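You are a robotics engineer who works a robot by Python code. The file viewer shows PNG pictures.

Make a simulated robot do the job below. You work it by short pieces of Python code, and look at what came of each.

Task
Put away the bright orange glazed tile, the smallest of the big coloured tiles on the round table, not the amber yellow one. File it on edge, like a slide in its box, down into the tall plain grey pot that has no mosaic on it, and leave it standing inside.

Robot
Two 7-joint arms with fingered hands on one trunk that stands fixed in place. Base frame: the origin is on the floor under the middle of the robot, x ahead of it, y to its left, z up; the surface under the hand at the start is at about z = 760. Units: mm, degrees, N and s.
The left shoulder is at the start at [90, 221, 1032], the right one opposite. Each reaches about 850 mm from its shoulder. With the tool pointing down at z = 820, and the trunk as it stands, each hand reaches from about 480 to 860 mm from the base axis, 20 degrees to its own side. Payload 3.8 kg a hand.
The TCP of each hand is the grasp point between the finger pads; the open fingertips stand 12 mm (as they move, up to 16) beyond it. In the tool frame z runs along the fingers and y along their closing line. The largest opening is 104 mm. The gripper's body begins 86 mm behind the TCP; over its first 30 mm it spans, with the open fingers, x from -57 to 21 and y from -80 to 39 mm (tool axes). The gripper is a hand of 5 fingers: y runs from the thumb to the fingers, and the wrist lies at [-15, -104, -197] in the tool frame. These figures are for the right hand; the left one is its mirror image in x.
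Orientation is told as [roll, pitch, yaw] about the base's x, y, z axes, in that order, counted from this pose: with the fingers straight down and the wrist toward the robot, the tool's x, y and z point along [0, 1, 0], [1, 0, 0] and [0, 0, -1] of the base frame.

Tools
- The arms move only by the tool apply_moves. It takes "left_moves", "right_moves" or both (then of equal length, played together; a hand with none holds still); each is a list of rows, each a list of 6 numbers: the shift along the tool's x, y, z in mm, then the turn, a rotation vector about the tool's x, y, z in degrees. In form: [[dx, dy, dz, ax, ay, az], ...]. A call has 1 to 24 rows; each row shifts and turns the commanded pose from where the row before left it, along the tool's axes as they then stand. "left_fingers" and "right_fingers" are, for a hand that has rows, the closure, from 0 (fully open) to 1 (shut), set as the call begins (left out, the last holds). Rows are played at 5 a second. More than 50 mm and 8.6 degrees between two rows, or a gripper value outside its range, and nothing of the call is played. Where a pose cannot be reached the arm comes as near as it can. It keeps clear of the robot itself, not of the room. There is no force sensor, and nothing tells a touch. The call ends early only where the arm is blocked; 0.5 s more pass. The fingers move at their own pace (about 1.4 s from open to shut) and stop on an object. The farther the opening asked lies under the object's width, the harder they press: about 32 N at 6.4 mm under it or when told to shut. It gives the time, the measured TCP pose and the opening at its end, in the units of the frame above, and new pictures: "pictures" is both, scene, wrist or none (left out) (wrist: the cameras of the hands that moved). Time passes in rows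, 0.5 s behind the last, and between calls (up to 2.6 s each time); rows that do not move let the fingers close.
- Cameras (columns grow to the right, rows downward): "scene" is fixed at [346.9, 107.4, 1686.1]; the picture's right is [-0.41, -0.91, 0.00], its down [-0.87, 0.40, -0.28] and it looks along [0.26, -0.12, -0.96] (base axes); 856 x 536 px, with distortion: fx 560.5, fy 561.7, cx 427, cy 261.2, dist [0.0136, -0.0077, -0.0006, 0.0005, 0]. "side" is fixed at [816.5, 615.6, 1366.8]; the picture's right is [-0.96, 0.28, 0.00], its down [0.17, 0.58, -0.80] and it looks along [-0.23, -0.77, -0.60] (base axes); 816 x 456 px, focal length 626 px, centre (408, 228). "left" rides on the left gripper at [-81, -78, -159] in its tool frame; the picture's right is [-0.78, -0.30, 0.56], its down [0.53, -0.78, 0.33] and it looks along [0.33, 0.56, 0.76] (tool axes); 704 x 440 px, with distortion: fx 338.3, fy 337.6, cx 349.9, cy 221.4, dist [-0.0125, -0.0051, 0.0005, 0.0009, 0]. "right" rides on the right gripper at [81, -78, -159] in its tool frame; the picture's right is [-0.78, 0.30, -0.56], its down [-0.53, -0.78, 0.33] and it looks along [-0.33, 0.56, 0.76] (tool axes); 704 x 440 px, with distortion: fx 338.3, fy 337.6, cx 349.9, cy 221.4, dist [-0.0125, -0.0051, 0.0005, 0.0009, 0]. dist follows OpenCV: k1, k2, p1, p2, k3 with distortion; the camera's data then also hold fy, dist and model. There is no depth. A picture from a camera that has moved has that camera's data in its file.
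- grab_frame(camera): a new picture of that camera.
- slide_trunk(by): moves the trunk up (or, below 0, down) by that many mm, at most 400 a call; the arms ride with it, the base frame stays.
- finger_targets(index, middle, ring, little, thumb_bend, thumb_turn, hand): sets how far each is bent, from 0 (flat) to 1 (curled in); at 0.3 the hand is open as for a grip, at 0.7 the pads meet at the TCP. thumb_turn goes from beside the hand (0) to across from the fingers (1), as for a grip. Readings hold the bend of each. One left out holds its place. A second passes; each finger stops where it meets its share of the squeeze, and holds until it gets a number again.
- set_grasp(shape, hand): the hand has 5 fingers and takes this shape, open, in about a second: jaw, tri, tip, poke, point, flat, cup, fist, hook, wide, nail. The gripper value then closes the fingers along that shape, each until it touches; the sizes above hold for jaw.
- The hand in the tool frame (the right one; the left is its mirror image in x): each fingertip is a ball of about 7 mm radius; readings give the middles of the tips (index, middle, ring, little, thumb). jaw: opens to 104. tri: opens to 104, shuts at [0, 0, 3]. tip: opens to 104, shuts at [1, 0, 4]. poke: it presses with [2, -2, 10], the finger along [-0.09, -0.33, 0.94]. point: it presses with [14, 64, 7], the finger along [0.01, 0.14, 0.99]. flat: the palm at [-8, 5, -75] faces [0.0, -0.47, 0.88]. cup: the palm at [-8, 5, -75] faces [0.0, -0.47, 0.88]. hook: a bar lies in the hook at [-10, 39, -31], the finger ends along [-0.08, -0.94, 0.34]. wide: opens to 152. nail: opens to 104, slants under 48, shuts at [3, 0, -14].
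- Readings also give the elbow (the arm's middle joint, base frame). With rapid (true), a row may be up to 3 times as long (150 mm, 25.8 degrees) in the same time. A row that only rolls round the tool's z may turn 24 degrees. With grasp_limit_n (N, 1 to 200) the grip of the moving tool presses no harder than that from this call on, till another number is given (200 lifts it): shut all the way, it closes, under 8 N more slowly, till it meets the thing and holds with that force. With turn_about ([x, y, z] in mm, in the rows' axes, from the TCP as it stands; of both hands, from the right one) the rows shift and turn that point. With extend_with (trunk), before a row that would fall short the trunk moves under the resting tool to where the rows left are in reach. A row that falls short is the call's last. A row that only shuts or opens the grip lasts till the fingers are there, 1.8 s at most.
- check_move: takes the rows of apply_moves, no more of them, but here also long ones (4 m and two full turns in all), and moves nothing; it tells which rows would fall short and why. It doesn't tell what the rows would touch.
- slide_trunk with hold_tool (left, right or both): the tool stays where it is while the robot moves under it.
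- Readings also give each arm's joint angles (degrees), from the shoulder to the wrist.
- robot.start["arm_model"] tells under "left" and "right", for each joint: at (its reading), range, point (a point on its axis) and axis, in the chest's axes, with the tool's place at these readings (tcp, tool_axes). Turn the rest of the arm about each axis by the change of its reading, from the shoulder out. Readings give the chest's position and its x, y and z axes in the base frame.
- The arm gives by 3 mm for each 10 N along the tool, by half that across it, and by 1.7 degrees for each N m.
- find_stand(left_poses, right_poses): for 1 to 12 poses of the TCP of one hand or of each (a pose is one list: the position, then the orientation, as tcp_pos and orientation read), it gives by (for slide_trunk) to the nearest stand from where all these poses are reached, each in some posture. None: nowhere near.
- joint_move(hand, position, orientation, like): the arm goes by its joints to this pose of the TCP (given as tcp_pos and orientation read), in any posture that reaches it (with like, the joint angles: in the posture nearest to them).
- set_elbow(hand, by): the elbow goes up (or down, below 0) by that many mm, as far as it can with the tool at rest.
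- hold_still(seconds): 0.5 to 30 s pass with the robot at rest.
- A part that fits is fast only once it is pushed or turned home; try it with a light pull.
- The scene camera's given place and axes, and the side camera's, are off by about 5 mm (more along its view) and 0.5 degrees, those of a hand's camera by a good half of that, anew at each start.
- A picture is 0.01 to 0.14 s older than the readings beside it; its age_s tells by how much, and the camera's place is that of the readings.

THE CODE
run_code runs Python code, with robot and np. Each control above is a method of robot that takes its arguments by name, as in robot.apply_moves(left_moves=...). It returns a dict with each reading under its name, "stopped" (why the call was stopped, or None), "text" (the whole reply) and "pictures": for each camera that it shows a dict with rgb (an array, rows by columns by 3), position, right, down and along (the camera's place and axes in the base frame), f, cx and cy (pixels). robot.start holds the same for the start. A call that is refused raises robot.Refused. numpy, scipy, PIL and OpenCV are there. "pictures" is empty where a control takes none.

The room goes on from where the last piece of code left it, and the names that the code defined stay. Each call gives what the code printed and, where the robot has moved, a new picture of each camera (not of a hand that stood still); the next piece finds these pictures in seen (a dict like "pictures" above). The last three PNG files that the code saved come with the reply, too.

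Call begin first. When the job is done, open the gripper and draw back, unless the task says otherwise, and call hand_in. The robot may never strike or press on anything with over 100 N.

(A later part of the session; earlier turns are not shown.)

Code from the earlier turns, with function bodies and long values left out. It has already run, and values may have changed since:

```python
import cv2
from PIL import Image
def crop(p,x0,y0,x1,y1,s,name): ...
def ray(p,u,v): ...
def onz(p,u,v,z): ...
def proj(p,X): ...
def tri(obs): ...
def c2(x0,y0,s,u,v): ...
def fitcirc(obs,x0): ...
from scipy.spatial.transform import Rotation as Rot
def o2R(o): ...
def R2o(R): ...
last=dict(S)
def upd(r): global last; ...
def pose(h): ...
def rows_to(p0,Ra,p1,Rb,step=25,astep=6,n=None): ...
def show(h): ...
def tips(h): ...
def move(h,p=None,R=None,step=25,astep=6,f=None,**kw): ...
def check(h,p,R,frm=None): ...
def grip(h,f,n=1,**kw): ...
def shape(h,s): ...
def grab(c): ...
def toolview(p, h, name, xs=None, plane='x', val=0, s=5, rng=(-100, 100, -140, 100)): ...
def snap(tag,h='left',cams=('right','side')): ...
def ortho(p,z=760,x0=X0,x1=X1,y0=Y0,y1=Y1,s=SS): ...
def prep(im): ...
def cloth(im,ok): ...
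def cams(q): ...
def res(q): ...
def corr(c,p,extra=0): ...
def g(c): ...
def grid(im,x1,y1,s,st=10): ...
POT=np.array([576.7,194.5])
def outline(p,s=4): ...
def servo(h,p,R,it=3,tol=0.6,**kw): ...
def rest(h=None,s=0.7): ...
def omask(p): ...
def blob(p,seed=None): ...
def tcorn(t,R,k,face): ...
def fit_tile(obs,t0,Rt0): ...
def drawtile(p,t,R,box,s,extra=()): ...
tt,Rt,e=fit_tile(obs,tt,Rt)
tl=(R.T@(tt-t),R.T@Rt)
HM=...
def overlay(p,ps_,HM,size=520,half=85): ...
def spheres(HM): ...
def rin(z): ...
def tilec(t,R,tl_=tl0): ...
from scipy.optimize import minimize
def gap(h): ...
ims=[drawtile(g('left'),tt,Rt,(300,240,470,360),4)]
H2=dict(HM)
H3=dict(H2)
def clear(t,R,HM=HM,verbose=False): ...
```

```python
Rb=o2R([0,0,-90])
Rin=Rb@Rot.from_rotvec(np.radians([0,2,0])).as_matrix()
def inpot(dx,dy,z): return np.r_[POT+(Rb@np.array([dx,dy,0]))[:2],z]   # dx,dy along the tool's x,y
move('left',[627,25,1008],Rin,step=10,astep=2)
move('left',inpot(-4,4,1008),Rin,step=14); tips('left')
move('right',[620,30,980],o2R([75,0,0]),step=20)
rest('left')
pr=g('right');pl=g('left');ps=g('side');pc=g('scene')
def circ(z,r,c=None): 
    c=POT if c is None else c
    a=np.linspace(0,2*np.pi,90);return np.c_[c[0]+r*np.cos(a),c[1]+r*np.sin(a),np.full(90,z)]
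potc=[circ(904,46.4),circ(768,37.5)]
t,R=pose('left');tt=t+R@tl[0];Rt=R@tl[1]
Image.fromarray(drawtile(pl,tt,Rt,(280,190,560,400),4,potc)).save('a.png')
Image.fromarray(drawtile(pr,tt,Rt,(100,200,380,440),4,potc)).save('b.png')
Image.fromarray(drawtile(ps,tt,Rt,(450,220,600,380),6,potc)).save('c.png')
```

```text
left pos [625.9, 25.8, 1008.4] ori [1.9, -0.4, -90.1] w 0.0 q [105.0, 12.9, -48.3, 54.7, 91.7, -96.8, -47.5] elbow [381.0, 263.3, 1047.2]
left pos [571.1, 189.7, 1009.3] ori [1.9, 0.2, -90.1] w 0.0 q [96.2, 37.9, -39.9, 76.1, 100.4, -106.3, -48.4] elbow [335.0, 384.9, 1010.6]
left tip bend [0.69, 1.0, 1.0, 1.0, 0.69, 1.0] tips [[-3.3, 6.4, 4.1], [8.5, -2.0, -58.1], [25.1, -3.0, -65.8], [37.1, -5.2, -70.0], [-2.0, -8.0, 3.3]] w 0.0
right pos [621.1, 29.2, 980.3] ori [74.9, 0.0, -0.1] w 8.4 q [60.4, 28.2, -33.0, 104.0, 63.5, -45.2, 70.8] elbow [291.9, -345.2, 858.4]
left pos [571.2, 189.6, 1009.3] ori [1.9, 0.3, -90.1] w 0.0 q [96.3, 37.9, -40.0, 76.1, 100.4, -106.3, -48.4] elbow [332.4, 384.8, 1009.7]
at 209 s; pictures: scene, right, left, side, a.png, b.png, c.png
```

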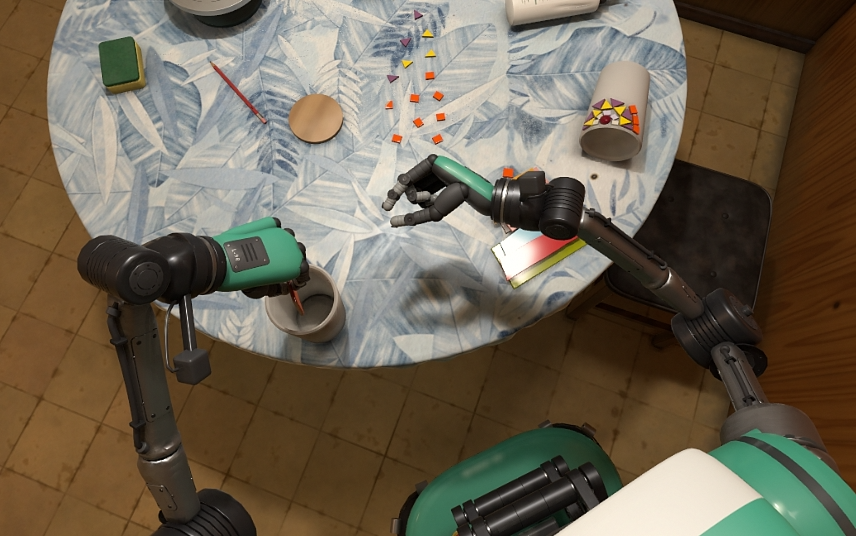

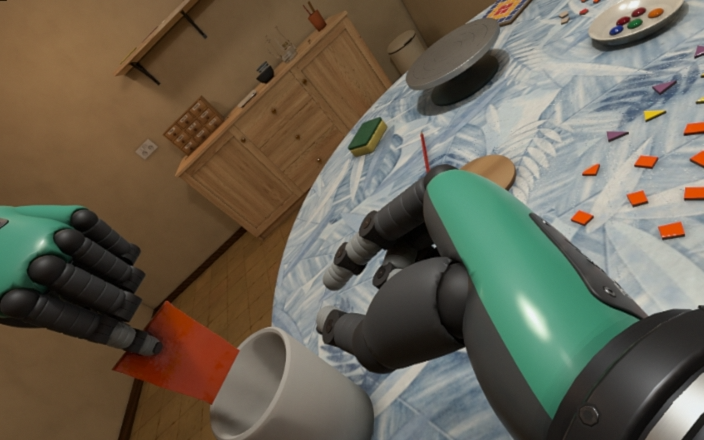

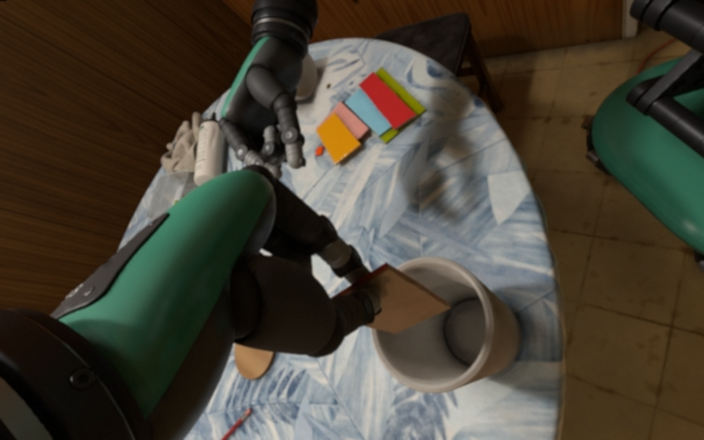

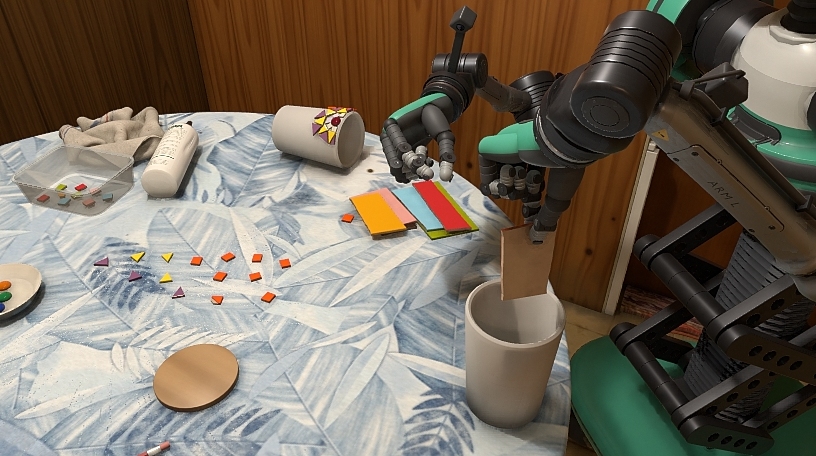

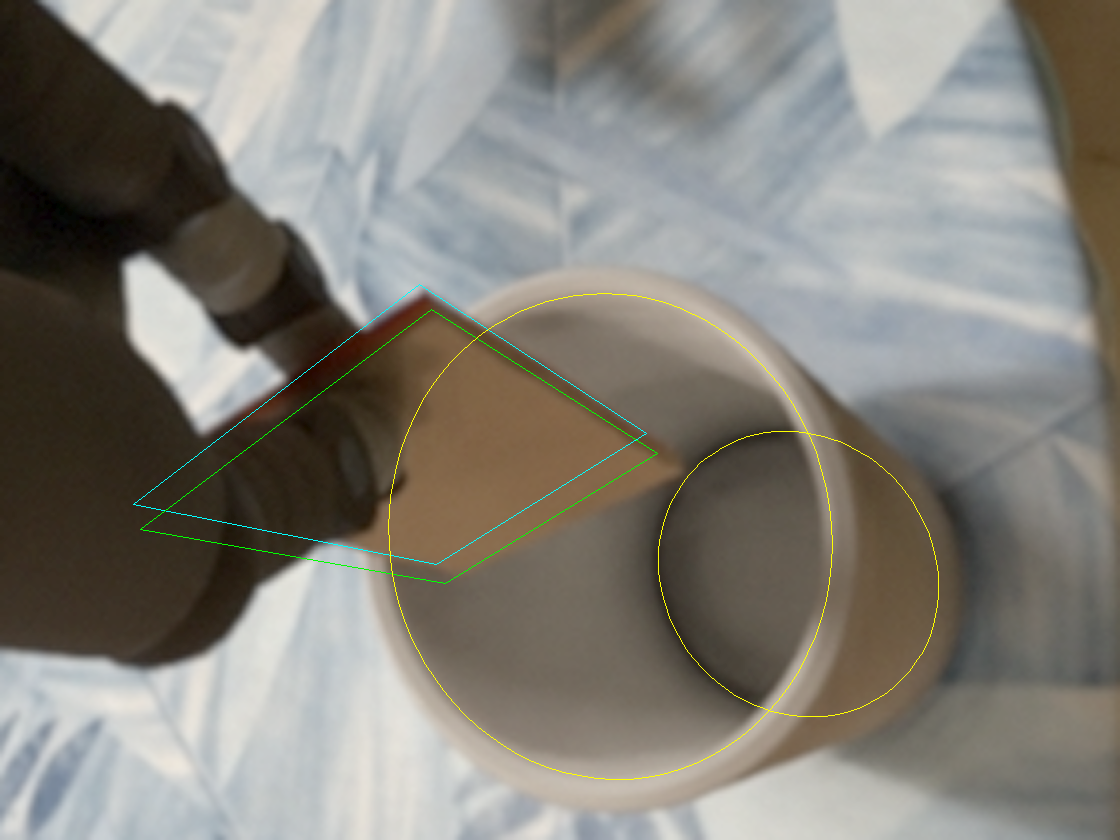

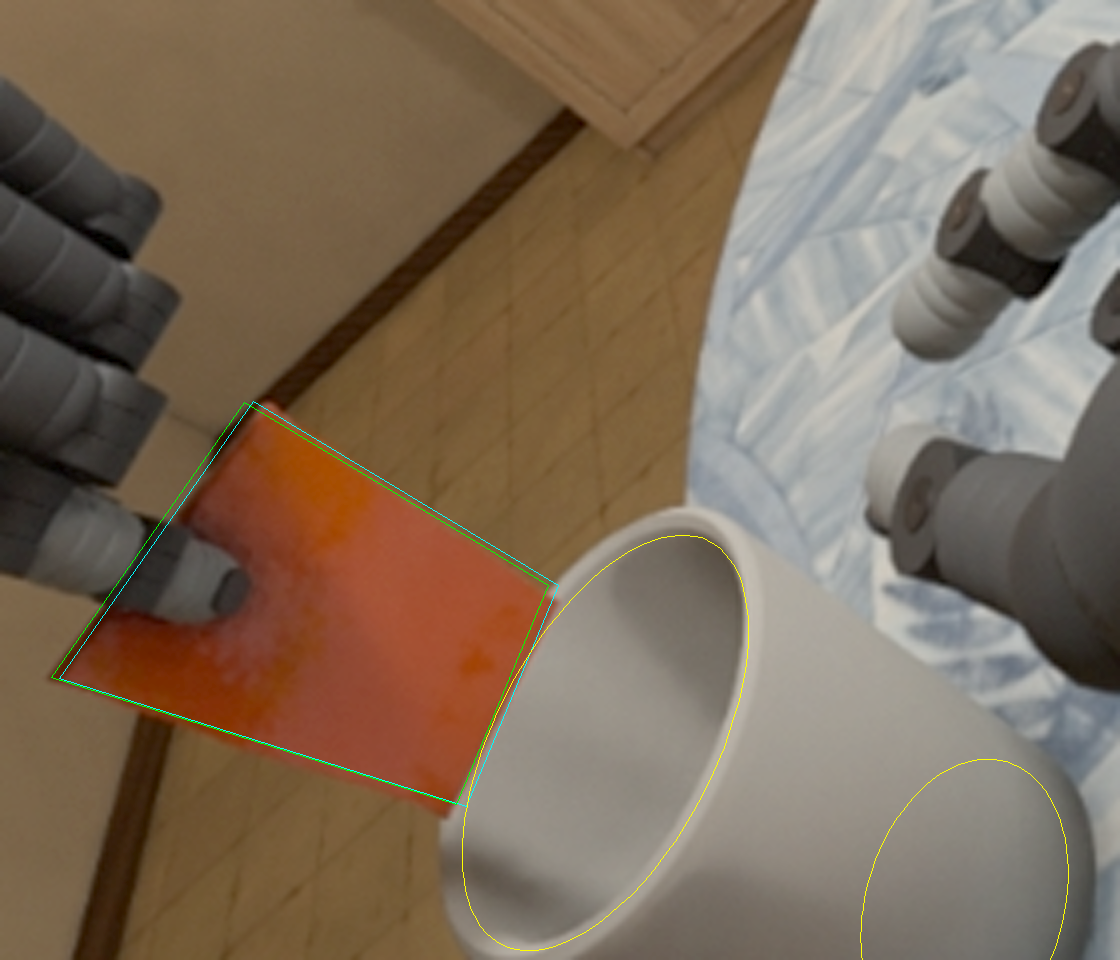

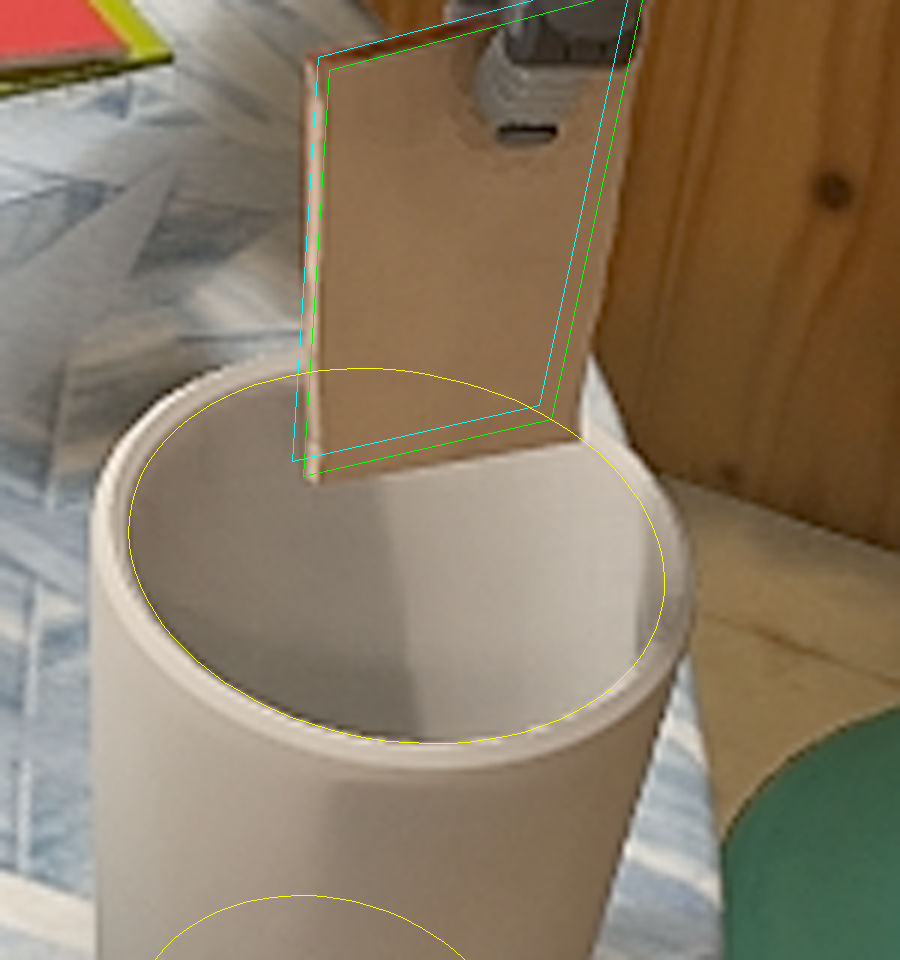

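```python
obs=[(pr,0,1,c2(100,200,4,272,403)),(pr,3,1,c2(100,200,4,55,680)),(pr,2,1,c2(100,200,4,447,818)),(pr,1,1,c2(100,200,4,560,597)),
(pl,3,1,c2(280,190,4,425,290)),(pl,2,-1,c2(280,190,4,686,472)),(pl,1,-1,c2(280,190,4,455,572)),
(ps,0,1,c2(450,220,6,305,54)),(ps,1,-1,c2(450,220,6,319,485)),(ps,2,-1,c2(450,220,6,580,438))]
tt,Rt,e=fit_tile(obs,tt,Rt);print(tt,e)
t,R=pose('left');tl=(R.T@(tt-t),R.T@Rt);print(tl[0],np.round(tl[1],3).tolist())
print('tool',[tcorn(tl[0],tl[1],k,0) for k in range(4)]);print('base',[tcorn(tt,Rt,k,0)-np.r_[POT,0] for k in range(4)])
move('left',inpot(-3,4,935),Rin,step=10)
upd(robot.finger_targets(little=0,hand='left'));tips('left')
for k in range(4):
    rest(None,3.2);print(last['left_bend'],last['left_fingertips'],gap('left'))
    if last['left_bend'][3]<0.02: break
show('left')
def look(boxr=(120,220,400,440),boxl=(250,160,560,440),boxs=(450,230,600,400)):
    global pr,pl,ps,pc,tt,Rt
    pr=g('right');pl=g('left');ps=g('side');pc=g('scene')
    t,R=pose('left');tt=t+R@tl[0];Rt=R@tl[1]
    Image.fromarray(drawtile(pl,tt,Rt,boxl,4,potc)).save('a.png')
    Image.fromarray(drawtile(pr,tt,Rt,boxr,4,potc)).save('b.png')
    a=drawtile(ps,tt,Rt,boxs,5,potc);b=drawtile(pc,tt,Rt,(250,240,350,350),8,potc)
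    hh=min(len(a),len(b));Image.fromarray(np.hstack([a[:hh],b[:hh]])).save('c.png')
look()
```

```text
[572.3  193.98 972.49] [0.85 0.39 0.32 0.85 0.38 0.58 1.25 0.38 0.97 0.55]
[-0.13 -4.19 36.84] [[0.998, 0.042, -0.052], [0.048, 0.091, 0.995], [0.047, -0.995, 0.089]]
tool [array([29.52,  0.78, -1.29]), array([21.97, -7.04, 81.64]), array([-25.54,  -9.38,  79.82]), array([-25.9 ,  -1.55,  -7.87])]
base [array([  23.96,   -5.75, 1011.57]), array([ 19.17,   2.52, 928.47]), array([-28.36,   4.94, 928.73]), array([ -31.65,   -3.34, 1016.32])]
left pos [571.9, 190.7, 936.6] ori [1.9, 0.1, -90.0] w 0.0 q [86.0, 41.3, -39.7, 82.3, 98.4, -100.1, -51.6] elbow [317.0, 399.6, 970.3]
left fingers bend [0.69, 1.0, 1.0, 0.98, 0.69, 1.0] tips [[-3.3, 6.4, 4.1], [8.5, -2.0, -58.1], [25.1, -3.0, -65.8], [36.0, -7.0, -64.4], [-2.0, -8.0, 3.3]] w 0.0
[0.69, 1.0, 1.0, 0.97, 0.69, 1.0] [[-3.3, 6.4, 4.1], [8.5, -2.0, -58.1], [25.1, -3.0, -65.8], [36.2, -5.6, -62.8], [-2.0, -8.0, 3.3]] 14.5
[0.69, 1.0, 1.0, 0.97, 0.69, 1.0] [[-3.3, 6.4, 4.1], [8.5, -2.0, -58.1], [25.1, -3.0, -65.8], [36.2, -5.6, -62.8], [-2.0, -8.0, 3.3]] 14.5
[0.69, 1.0, 1.0, 0.97, 0.69, 1.0] [[-3.3, 6.4, 4.1], [8.5, -2.0, -58.1], [25.1, -3.0, -65.8], [36.2, -5.6, -62.8], [-2.0, -8.0, 3.3]] 14.5
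[0.69, 1.0, 1.0, 0.97, 0.69, 1.0] [[-3.3, 6.4, 4.1], [8.5, -2.0, -58.1], [25.1, -3.0, -65.8], [36.2, -5.6, -62.8], [-2.0, -8.0, 3.3]] 14.5
left pos [571.9, 190.5, 936.8] ori [1.9, 0.2, -90.3] w 0.0 q [86.0, 41.3, -39.7, 82.3, 98.4, -100.1, -51.6] elbow [317.0, 399.6, 970.3]
at 225 s; pictures: scene, left, side, a.png, b.png, c.png
```

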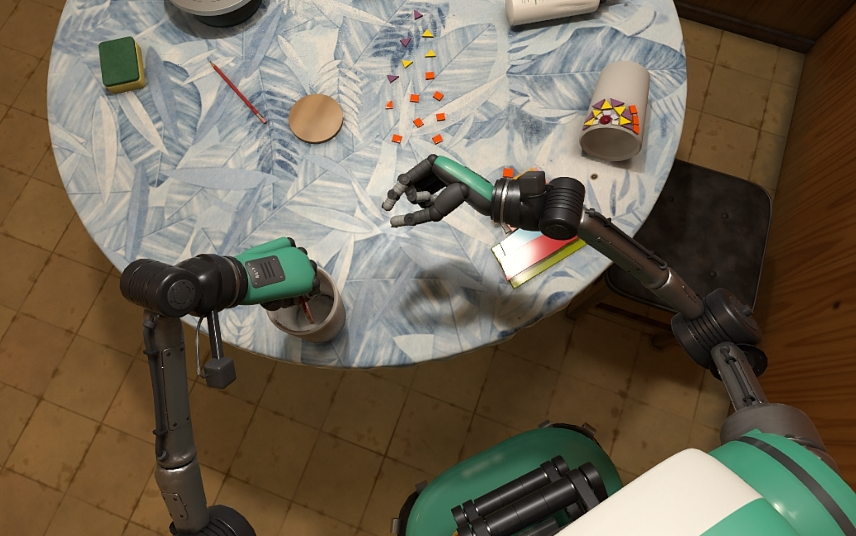

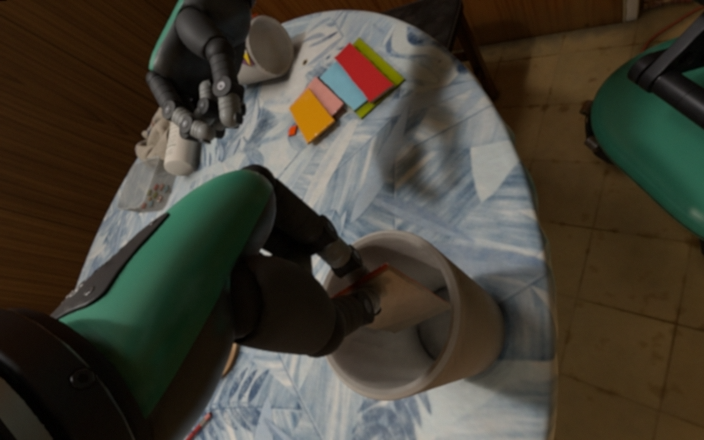

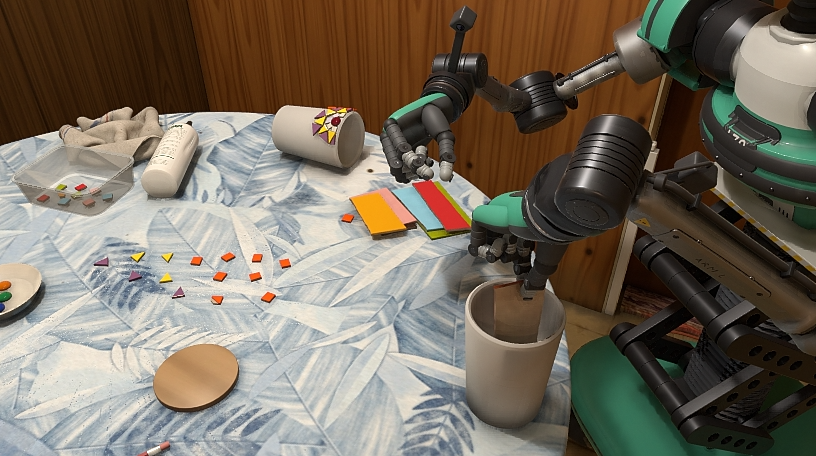

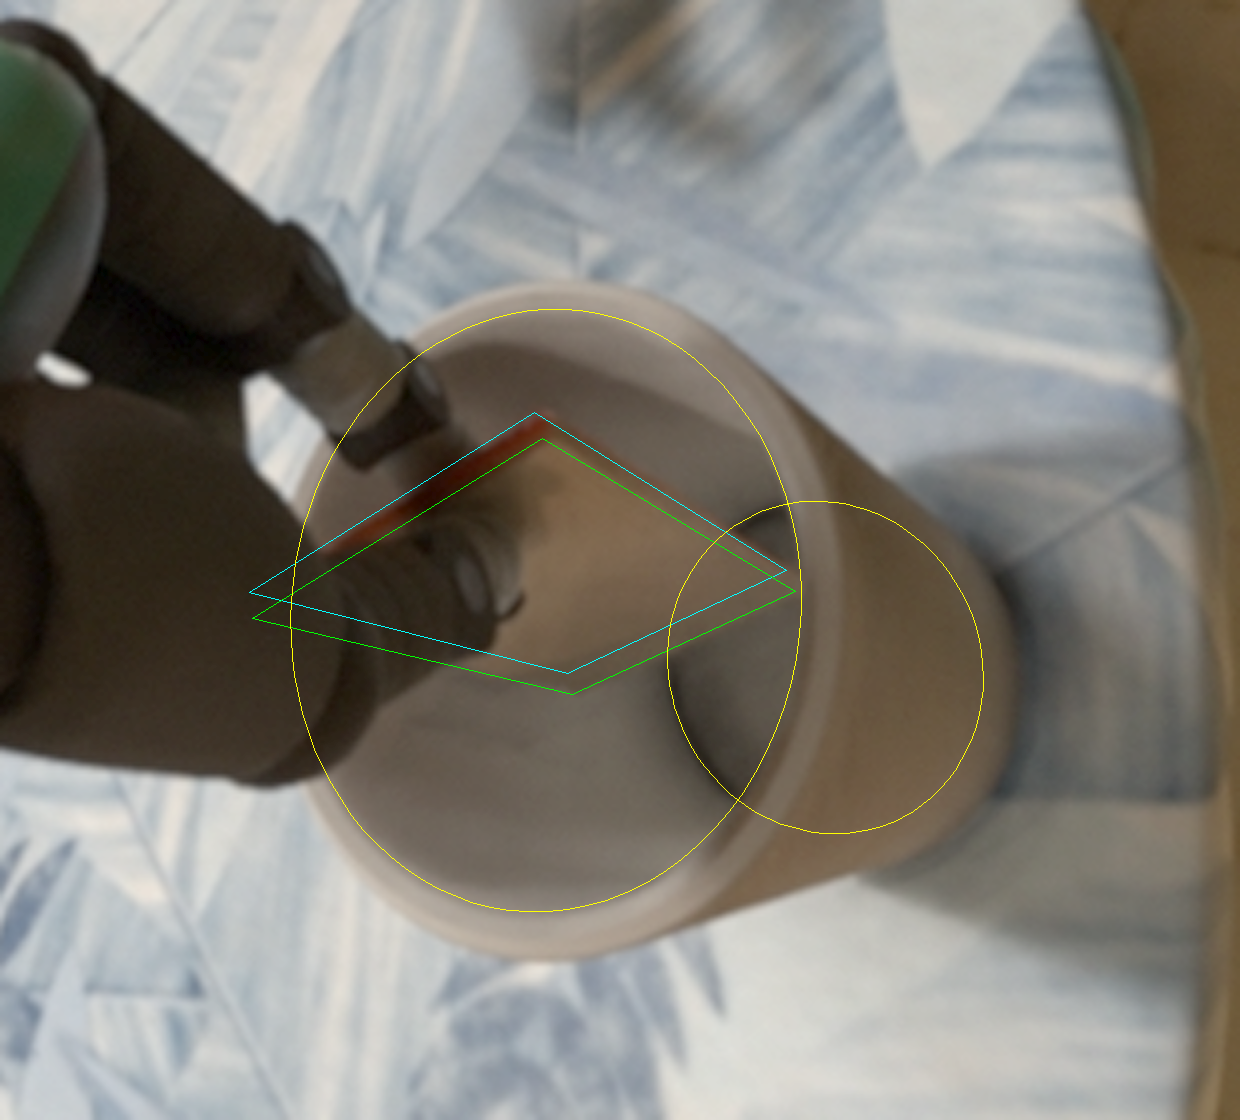

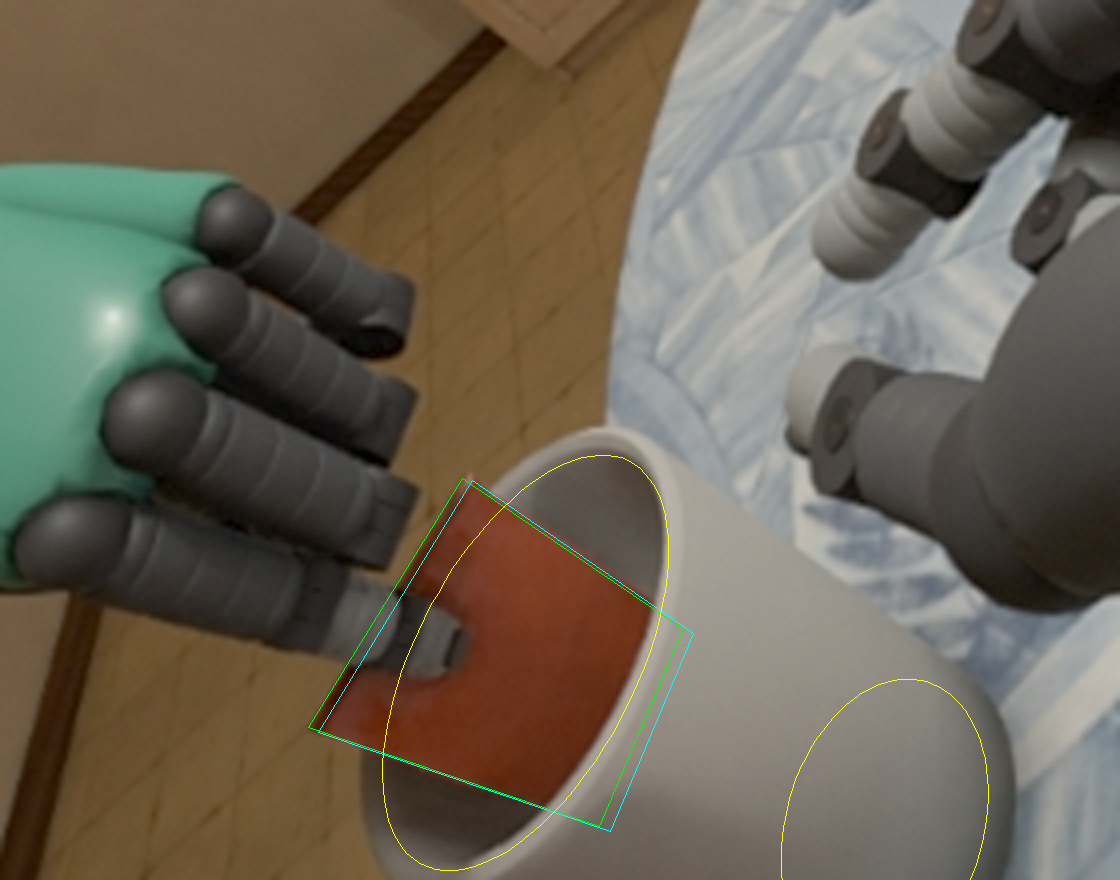

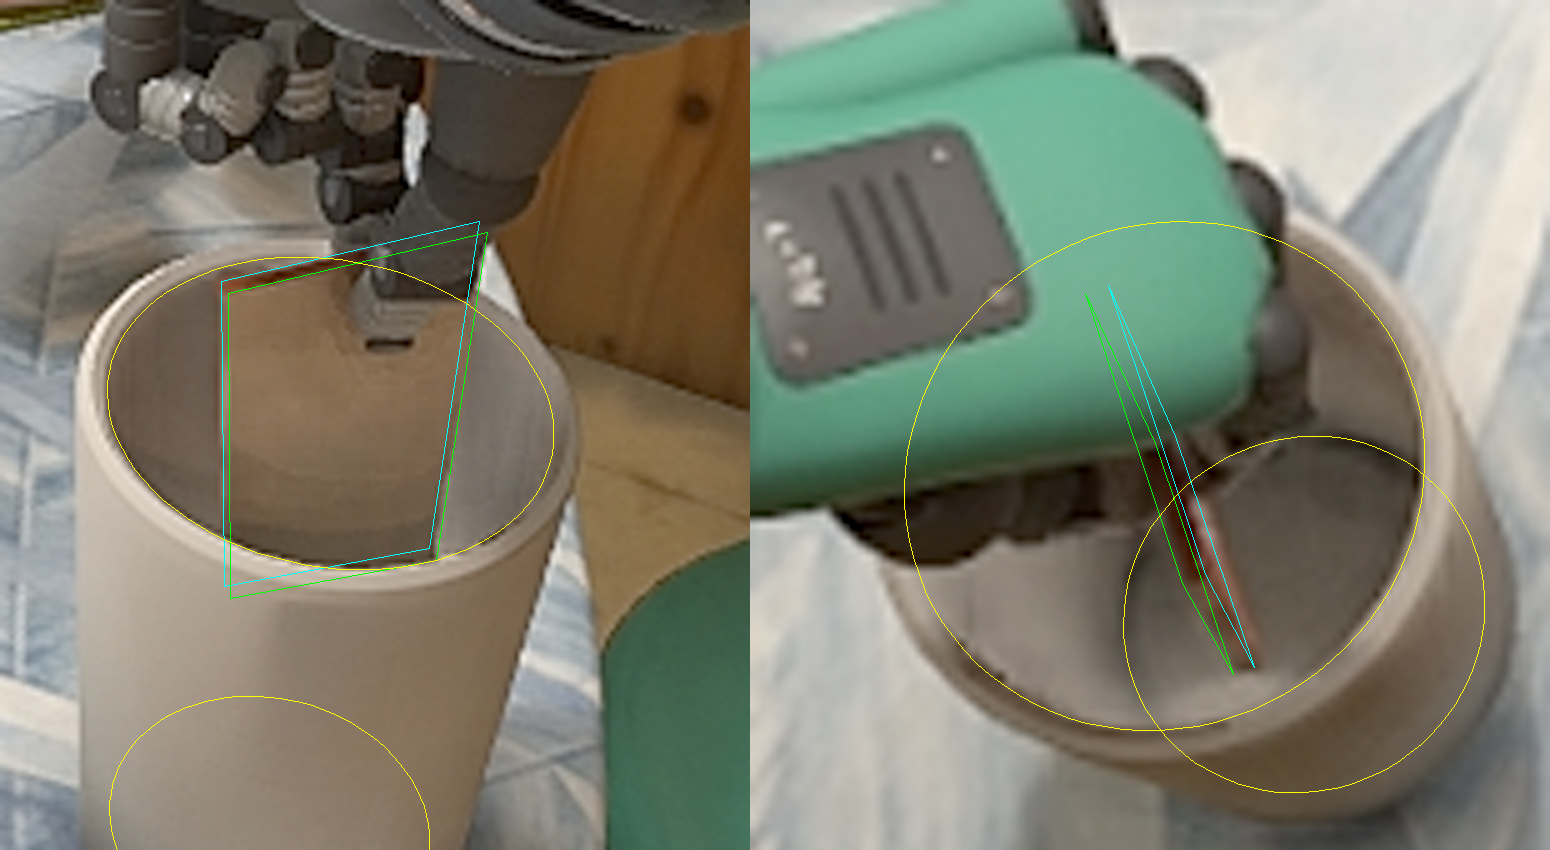

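```python
for k in range(3):
    upd(robot.finger_targets(little=0,hand='left'));print(last['left_bend'],last['left_fingertips'],gap('left'))
    rest(None,1.5);print(last['left_bend'],last['left_fingertips'],gap('left'))
    if last['left_bend'][3]<0.85: break
```

```text
[0.69, 1.0, 1.0, 0.91, 0.69, 1.0] [[-3.3, 6.4, 4.1], [8.5, -2.0, -58.1], [25.1, -3.0, -65.8], [36.6, -6.0, -53.9], [-2.0, -8.0, 3.3]] 14.5
[0.69, 1.0, 1.0, 0.88, 0.69, 1.0] [[-3.3, 6.4, 4.1], [8.5, -2.0, -58.1], [25.1, -3.0, -65.8], [37.8, -5.1, -49.9], [-2.0, -8.0, 3.3]] 14.5
[0.69, 1.0, 1.0, 0.83, 0.69, 1.0] [[-3.3, 6.4, 4.1], [8.5, -2.0, -58.1], [25.1, -3.0, -65.8], [37.6, -1.7, -42.0], [-2.0, -8.0, 3.3]] 14.5
[0.69, 1.0, 1.0, 0.81, 0.69, 1.0] [[-3.3, 6.4, 4.1], [8.5, -2.0, -58.1], [25.1, -3.0, -65.8], [38.5, 0.7, -37.8], [-2.0, -8.0, 3.3]] 14.5
at 231 s; pictures: scene, side
```

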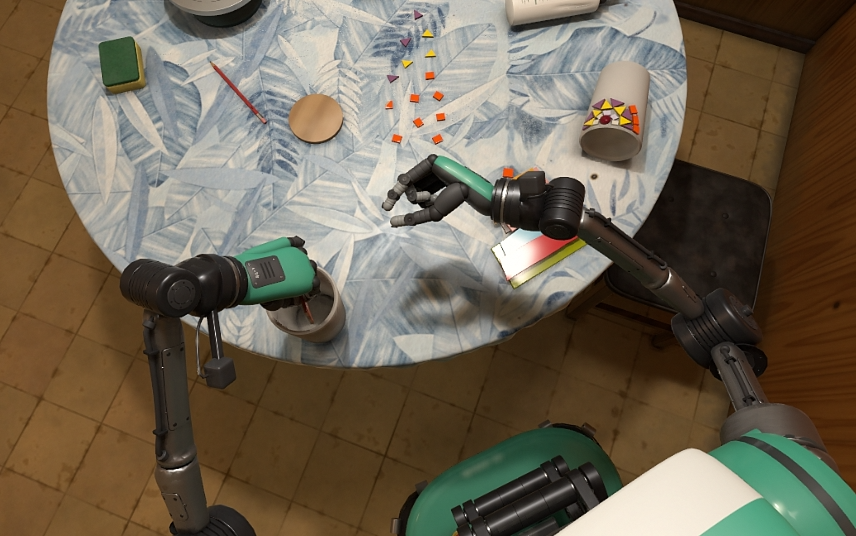

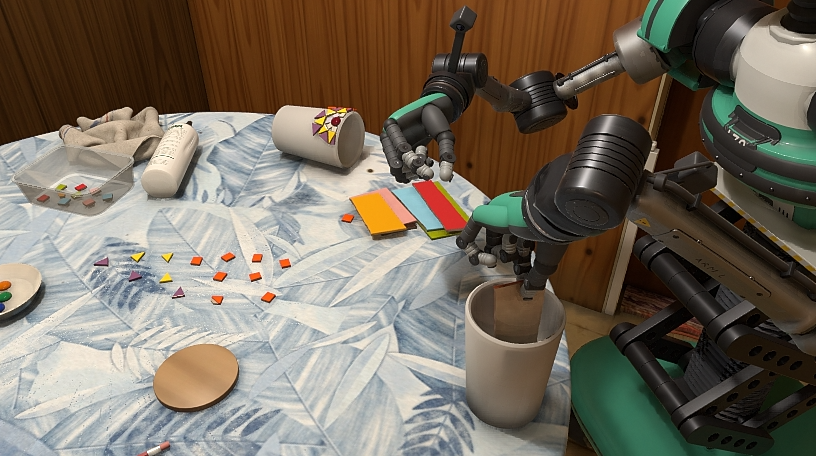

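```python
for k in range(14):
    b0=last['left_bend'][3]
    rest(None,2)
    if b0-last['left_bend'][3]<0.06 and last['left_bend'][3]>0.02: upd(robot.finger_targets(little=0,hand='left'))
    print(last['left_bend'],last['left_fingertips'][3],gap('left'))
    if last['left_bend'][3]<0.02: break
tips('left');show('left');look()
```

```text
[0.69, 1.0, 1.0, 0.75, 0.69, 1.0] [42.6, 7.8, -31.1] 14.5
[0.69, 1.0, 1.0, 0.67, 0.69, 1.0] [43.4, 20.5, -23.6] 14.5
[0.69, 1.0, 1.0, 0.53, 0.69, 1.0] [42.4, 34.2, -21.3] 14.5
[0.69, 1.0, 1.0, 0.44, 0.69, 1.0] [44.5, 46.6, -21.7] 14.5
[0.69, 1.0, 1.0, 0.3, 0.69, 1.0] [47.4, 57.8, -25.6] 14.5
[0.69, 1.0, 1.0, 0.18, 0.69, 1.0] [50.1, 65.5, -28.8] 14.5
[0.69, 1.0, 1.0, 0.12, 0.69, 1.0] [51.2, 69.3, -31.8] 14.5
[0.69, 1.0, 1.0, 0.12, 0.69, 1.0] [51.2, 69.3, -31.8] 14.5
[0.69, 1.0, 1.0, 0.12, 0.69, 1.0] [51.2, 69.3, -31.8] 14.5
[0.69, 1.0, 1.0, 0.12, 0.69, 1.0] [51.2, 69.3, -31.8] 14.5
[0.69, 1.0, 1.0, 0.12, 0.69, 1.0] [51.2, 69.3, -31.8] 14.5
[0.69, 1.0, 1.0, 0.12, 0.69, 1.0] [51.2, 69.3, -31.8] 14.5
[0.69, 1.0, 1.0, 0.12, 0.69, 1.0] [51.2, 69.3, -31.8] 14.5
[0.69, 1.0, 1.0, 0.12, 0.69, 1.0] [51.2, 69.3, -31.8] 14.5
left fingers bend [0.69, 1.0, 1.0, 0.12, 0.69, 1.0] tips [[-3.3, 6.4, 4.1], [8.5, -2.0, -58.1], [25.1, -3.0, -65.8], [51.2, 69.3, -31.8], [-2.0, -8.0, 3.3]] w 0.0
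left pos [571.9, 190.5, 936.8] ori [1.9, 0.3, -90.3] w 0.0 q [86.0, 41.3, -39.7, 82.3, 98.4, -100.1, -51.6] elbow [317.0, 399.6, 970.3]
at 273 s; pictures: scene, side, a.png, b.png, c.png
```

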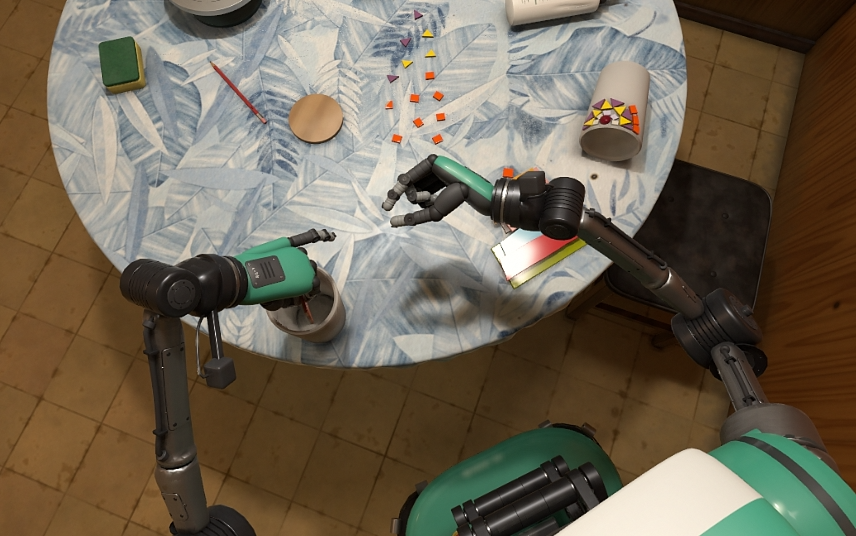

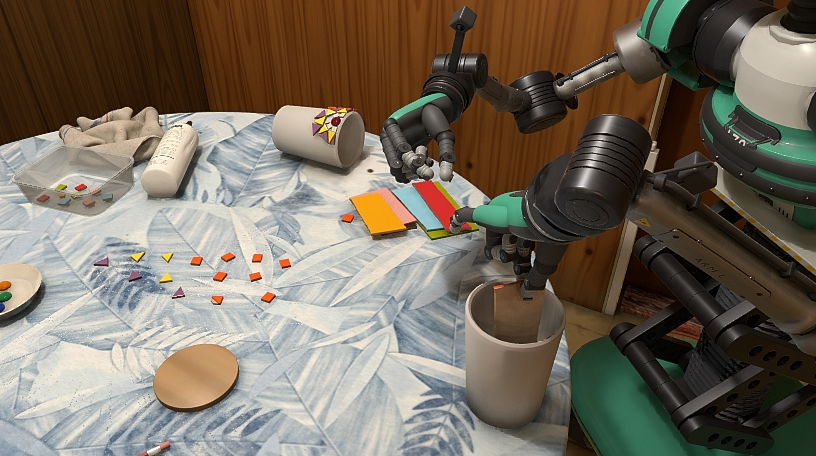

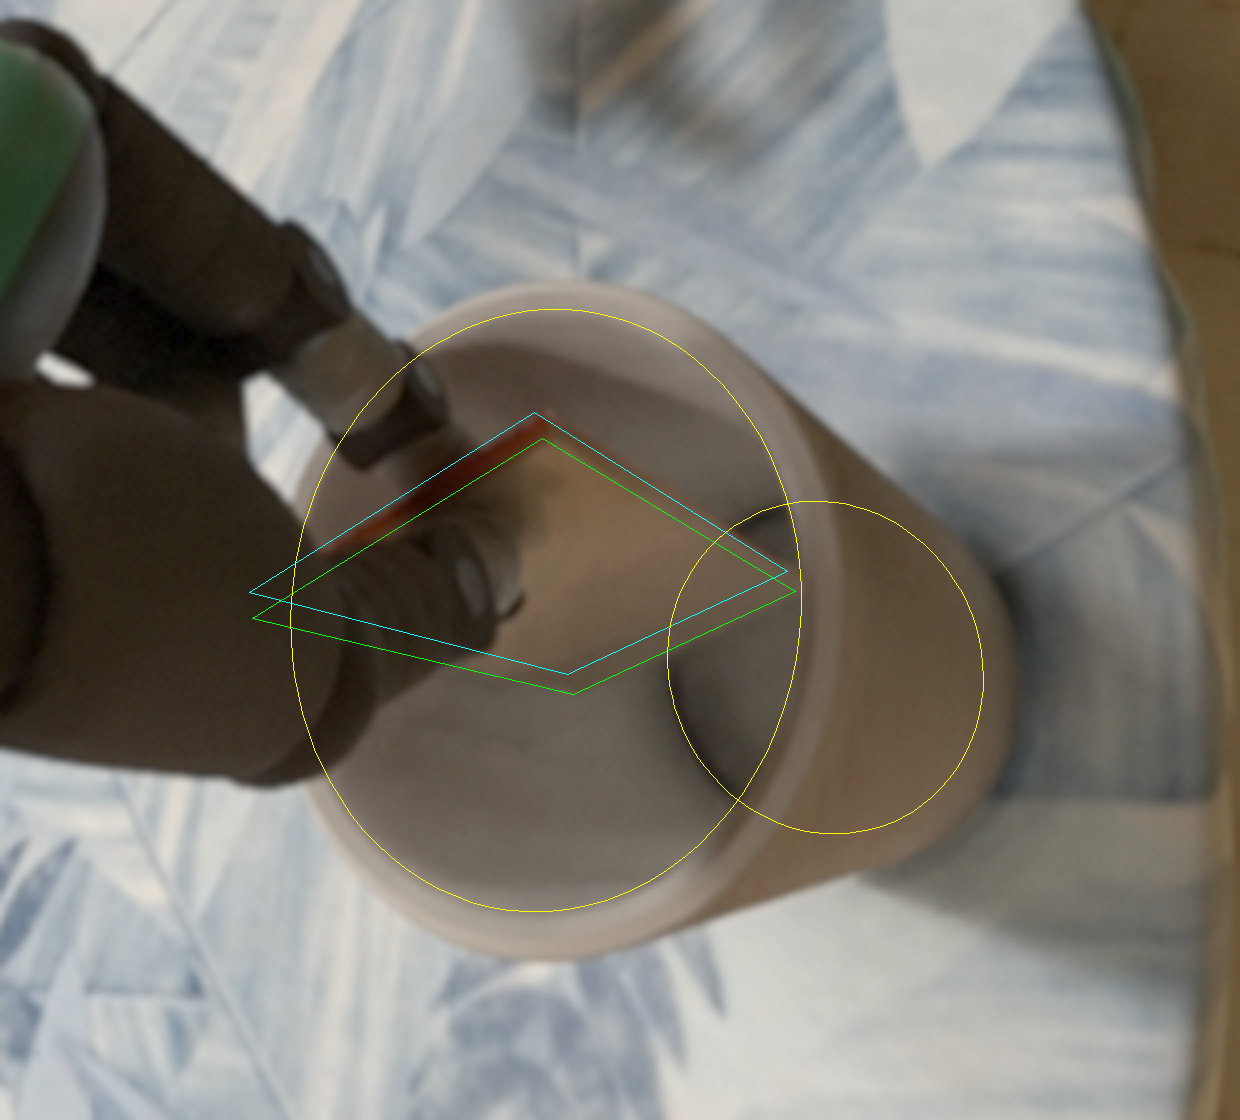

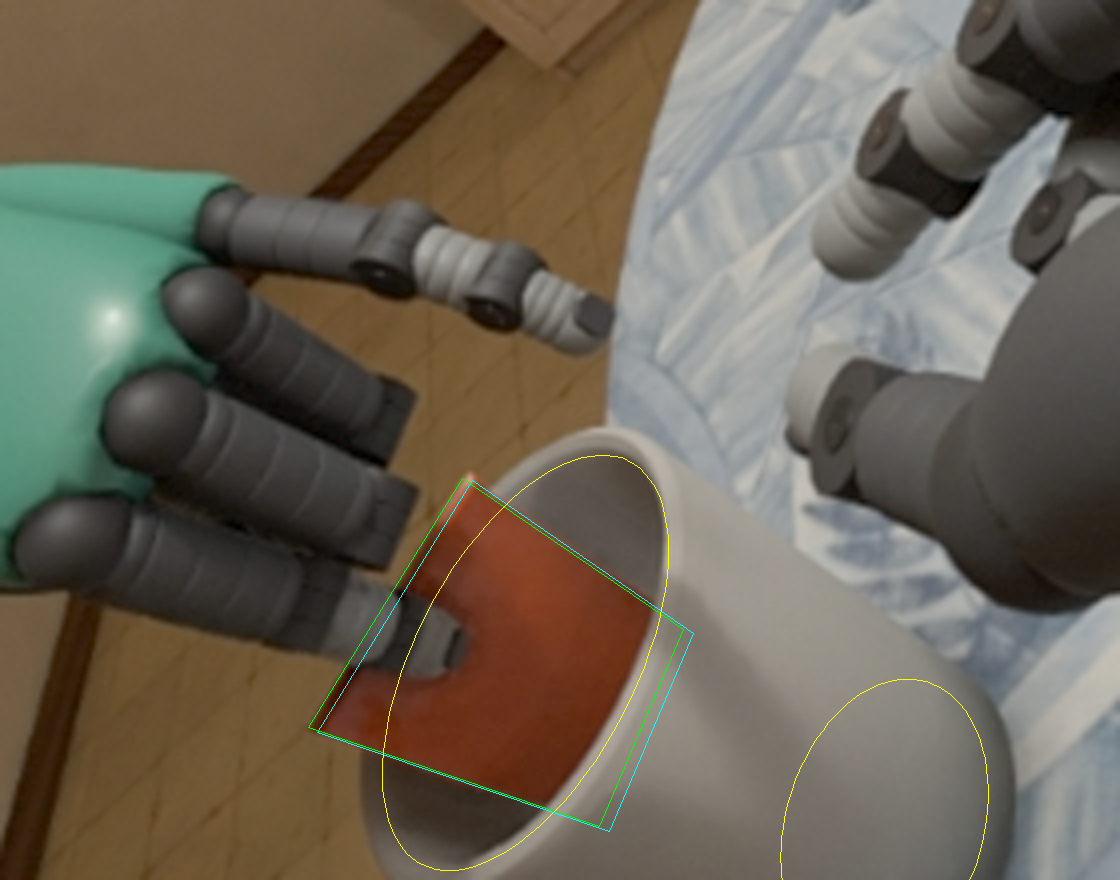

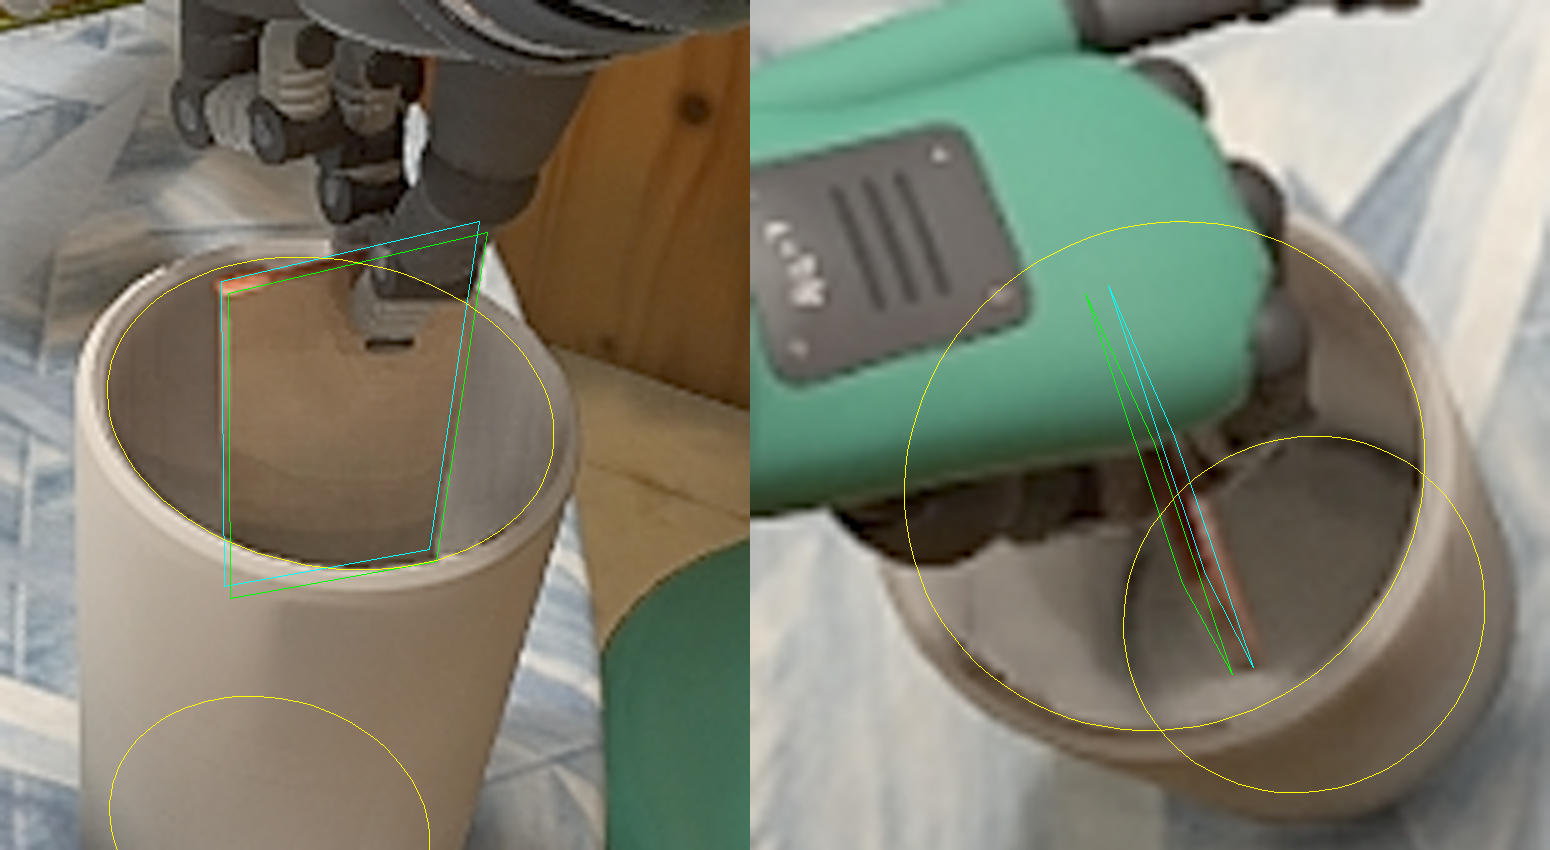

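```python
H2['little']=[(49,18,-84,7.5),(50,46,-60,7.5),(50.7,60,-46,7),(51.2,69.3,-31.8,6)]
H4=dict(H2);H4['index']=[(-11,27,-82,9.5),(-7.5,26,-33,9),(-5,19,-10,8),(-4,11,3.6,7)]
tl=(tl[0]+[0,0.8,0],Rot.from_rotvec(np.radians([-0.9,0,0])).as_matrix()@tl[1])
Rin=Rb@Rot.from_rotvec(np.radians([-2.5,2,0])).as_matrix()
zf=768-tilec(np.zeros(3),Rin,tl)[:,2].min()
s=minimize(lambda q:-min(clear(np.r_[POT+q,zf],Rin,H4),clear(np.r_[POT+q,zf],Rin,H2)),[-4,-6],method='Nelder-Mead');tf=np.r_[POT+s.x,zf]
print(s.x,zf,clear(tf,Rin,H2,True),clear(tf,Rin,H4,True));print(tilec(tf,Rin,tl)-np.r_[POT,0])
for z in (900,880,870,860,850): print(z,clear(np.r_[tf[:2],z],Rin,H2,True))
ref=ps['rgb'].copy()
def potshift():
    p=grab('side');out=[]
    for (x0,y0,x1,y1) in [(458,312,480,345),(490,336,545,356),(470,405,540,432)]:
        a=cv2.cvtColor(ref[y0:y1,x0:x1],cv2.COLOR_RGB2GRAY).astype(np.float32);b=cv2.cvtColor(p['rgb'][y0:y1,x0:x1],cv2.COLOR_RGB2GRAY).astype(np.float32)
        W=np.eye(2,3,dtype=np.float32)
        try: cv2.findTransformECC(a,b,W,cv2.MOTION_TRANSLATION,(3,50,1e-5),None,1)
        except Exception as e: W[:,2]=np.nan
        out.append(W[:,2].round(2).tolist())
    return np.array(out).round(2).tolist()
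move('left',np.r_[tf[:2],910],Rin,step=6,astep=1.5);print(pose('left')[0]-tf)
move('left',np.r_[tf[:2],885],Rin,step=5);t,R=pose('left');print(t-tf,clear(t,R,H2,True),potshift())
look()
```

```text
[-2.76 -5.7 ] 849.0244728206504 {'index': 5.9, 'middle': 8.6, 'ring': 3.7, 'little': 9.0, 'thumb': 3.7} {'index': 3.7, 'middle': 8.6, 'ring': 3.7, 'little': 9.0, 'thumb': 3.7}
[[ 26.69  -6.6  851.46]
 [ 22.04  -3.71 768.  ]
 [-25.49  -1.3  768.02]
 [-28.92  -3.92 855.95]]
900 {'index': 17.0, 'middle': 26.5, 'ring': 29.0, 'little': 42.1, 'thumb': 23.2}
880 {'index': 9.9, 'middle': 13.2, 'ring': 12.1, 'little': 30.0, 'thumb': 14.5}
870 {'index': 7.5, 'middle': 11.1, 'ring': 6.7, 'little': 23.5, 'thumb': 10.2}
860 {'index': 6.7, 'middle': 9.8, 'ring': 5.2, 'little': 16.6, 'thumb': 5.8}
850 {'index': 5.9, 'middle': 8.8, 'ring': 3.8, 'little': 9.7, 'thumb': 3.8}
left pos [572.5, 189.2, 910.9] ori [2.2, -2.4, -90.3] w 0.0 q [81.3, 42.6, -38.5, 83.9, 99.0, -96.6, -53.7] elbow [304.6, 405.9, 954.3]
[-1.44  0.4  61.88]
left pos [573.2, 188.6, 886.5] ori [2.1, -2.4, -90.2] w 0.0 q [78.5, 43.6, -39.7, 84.6, 98.8, -93.8, -55.6] elbow [297.5, 409.2, 945.5]
[-0.74 -0.2  37.48] {'index': 11.7, 'middle': 16.5, 'ring': 17.4, 'little': 33.6, 'thumb': 17.3} [[-0.09, -0.04], [0.31, 0.15], [0.02, 0.02]]
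at 275 s; pictures: scene, left, side, a.png, b.png, c.png
```

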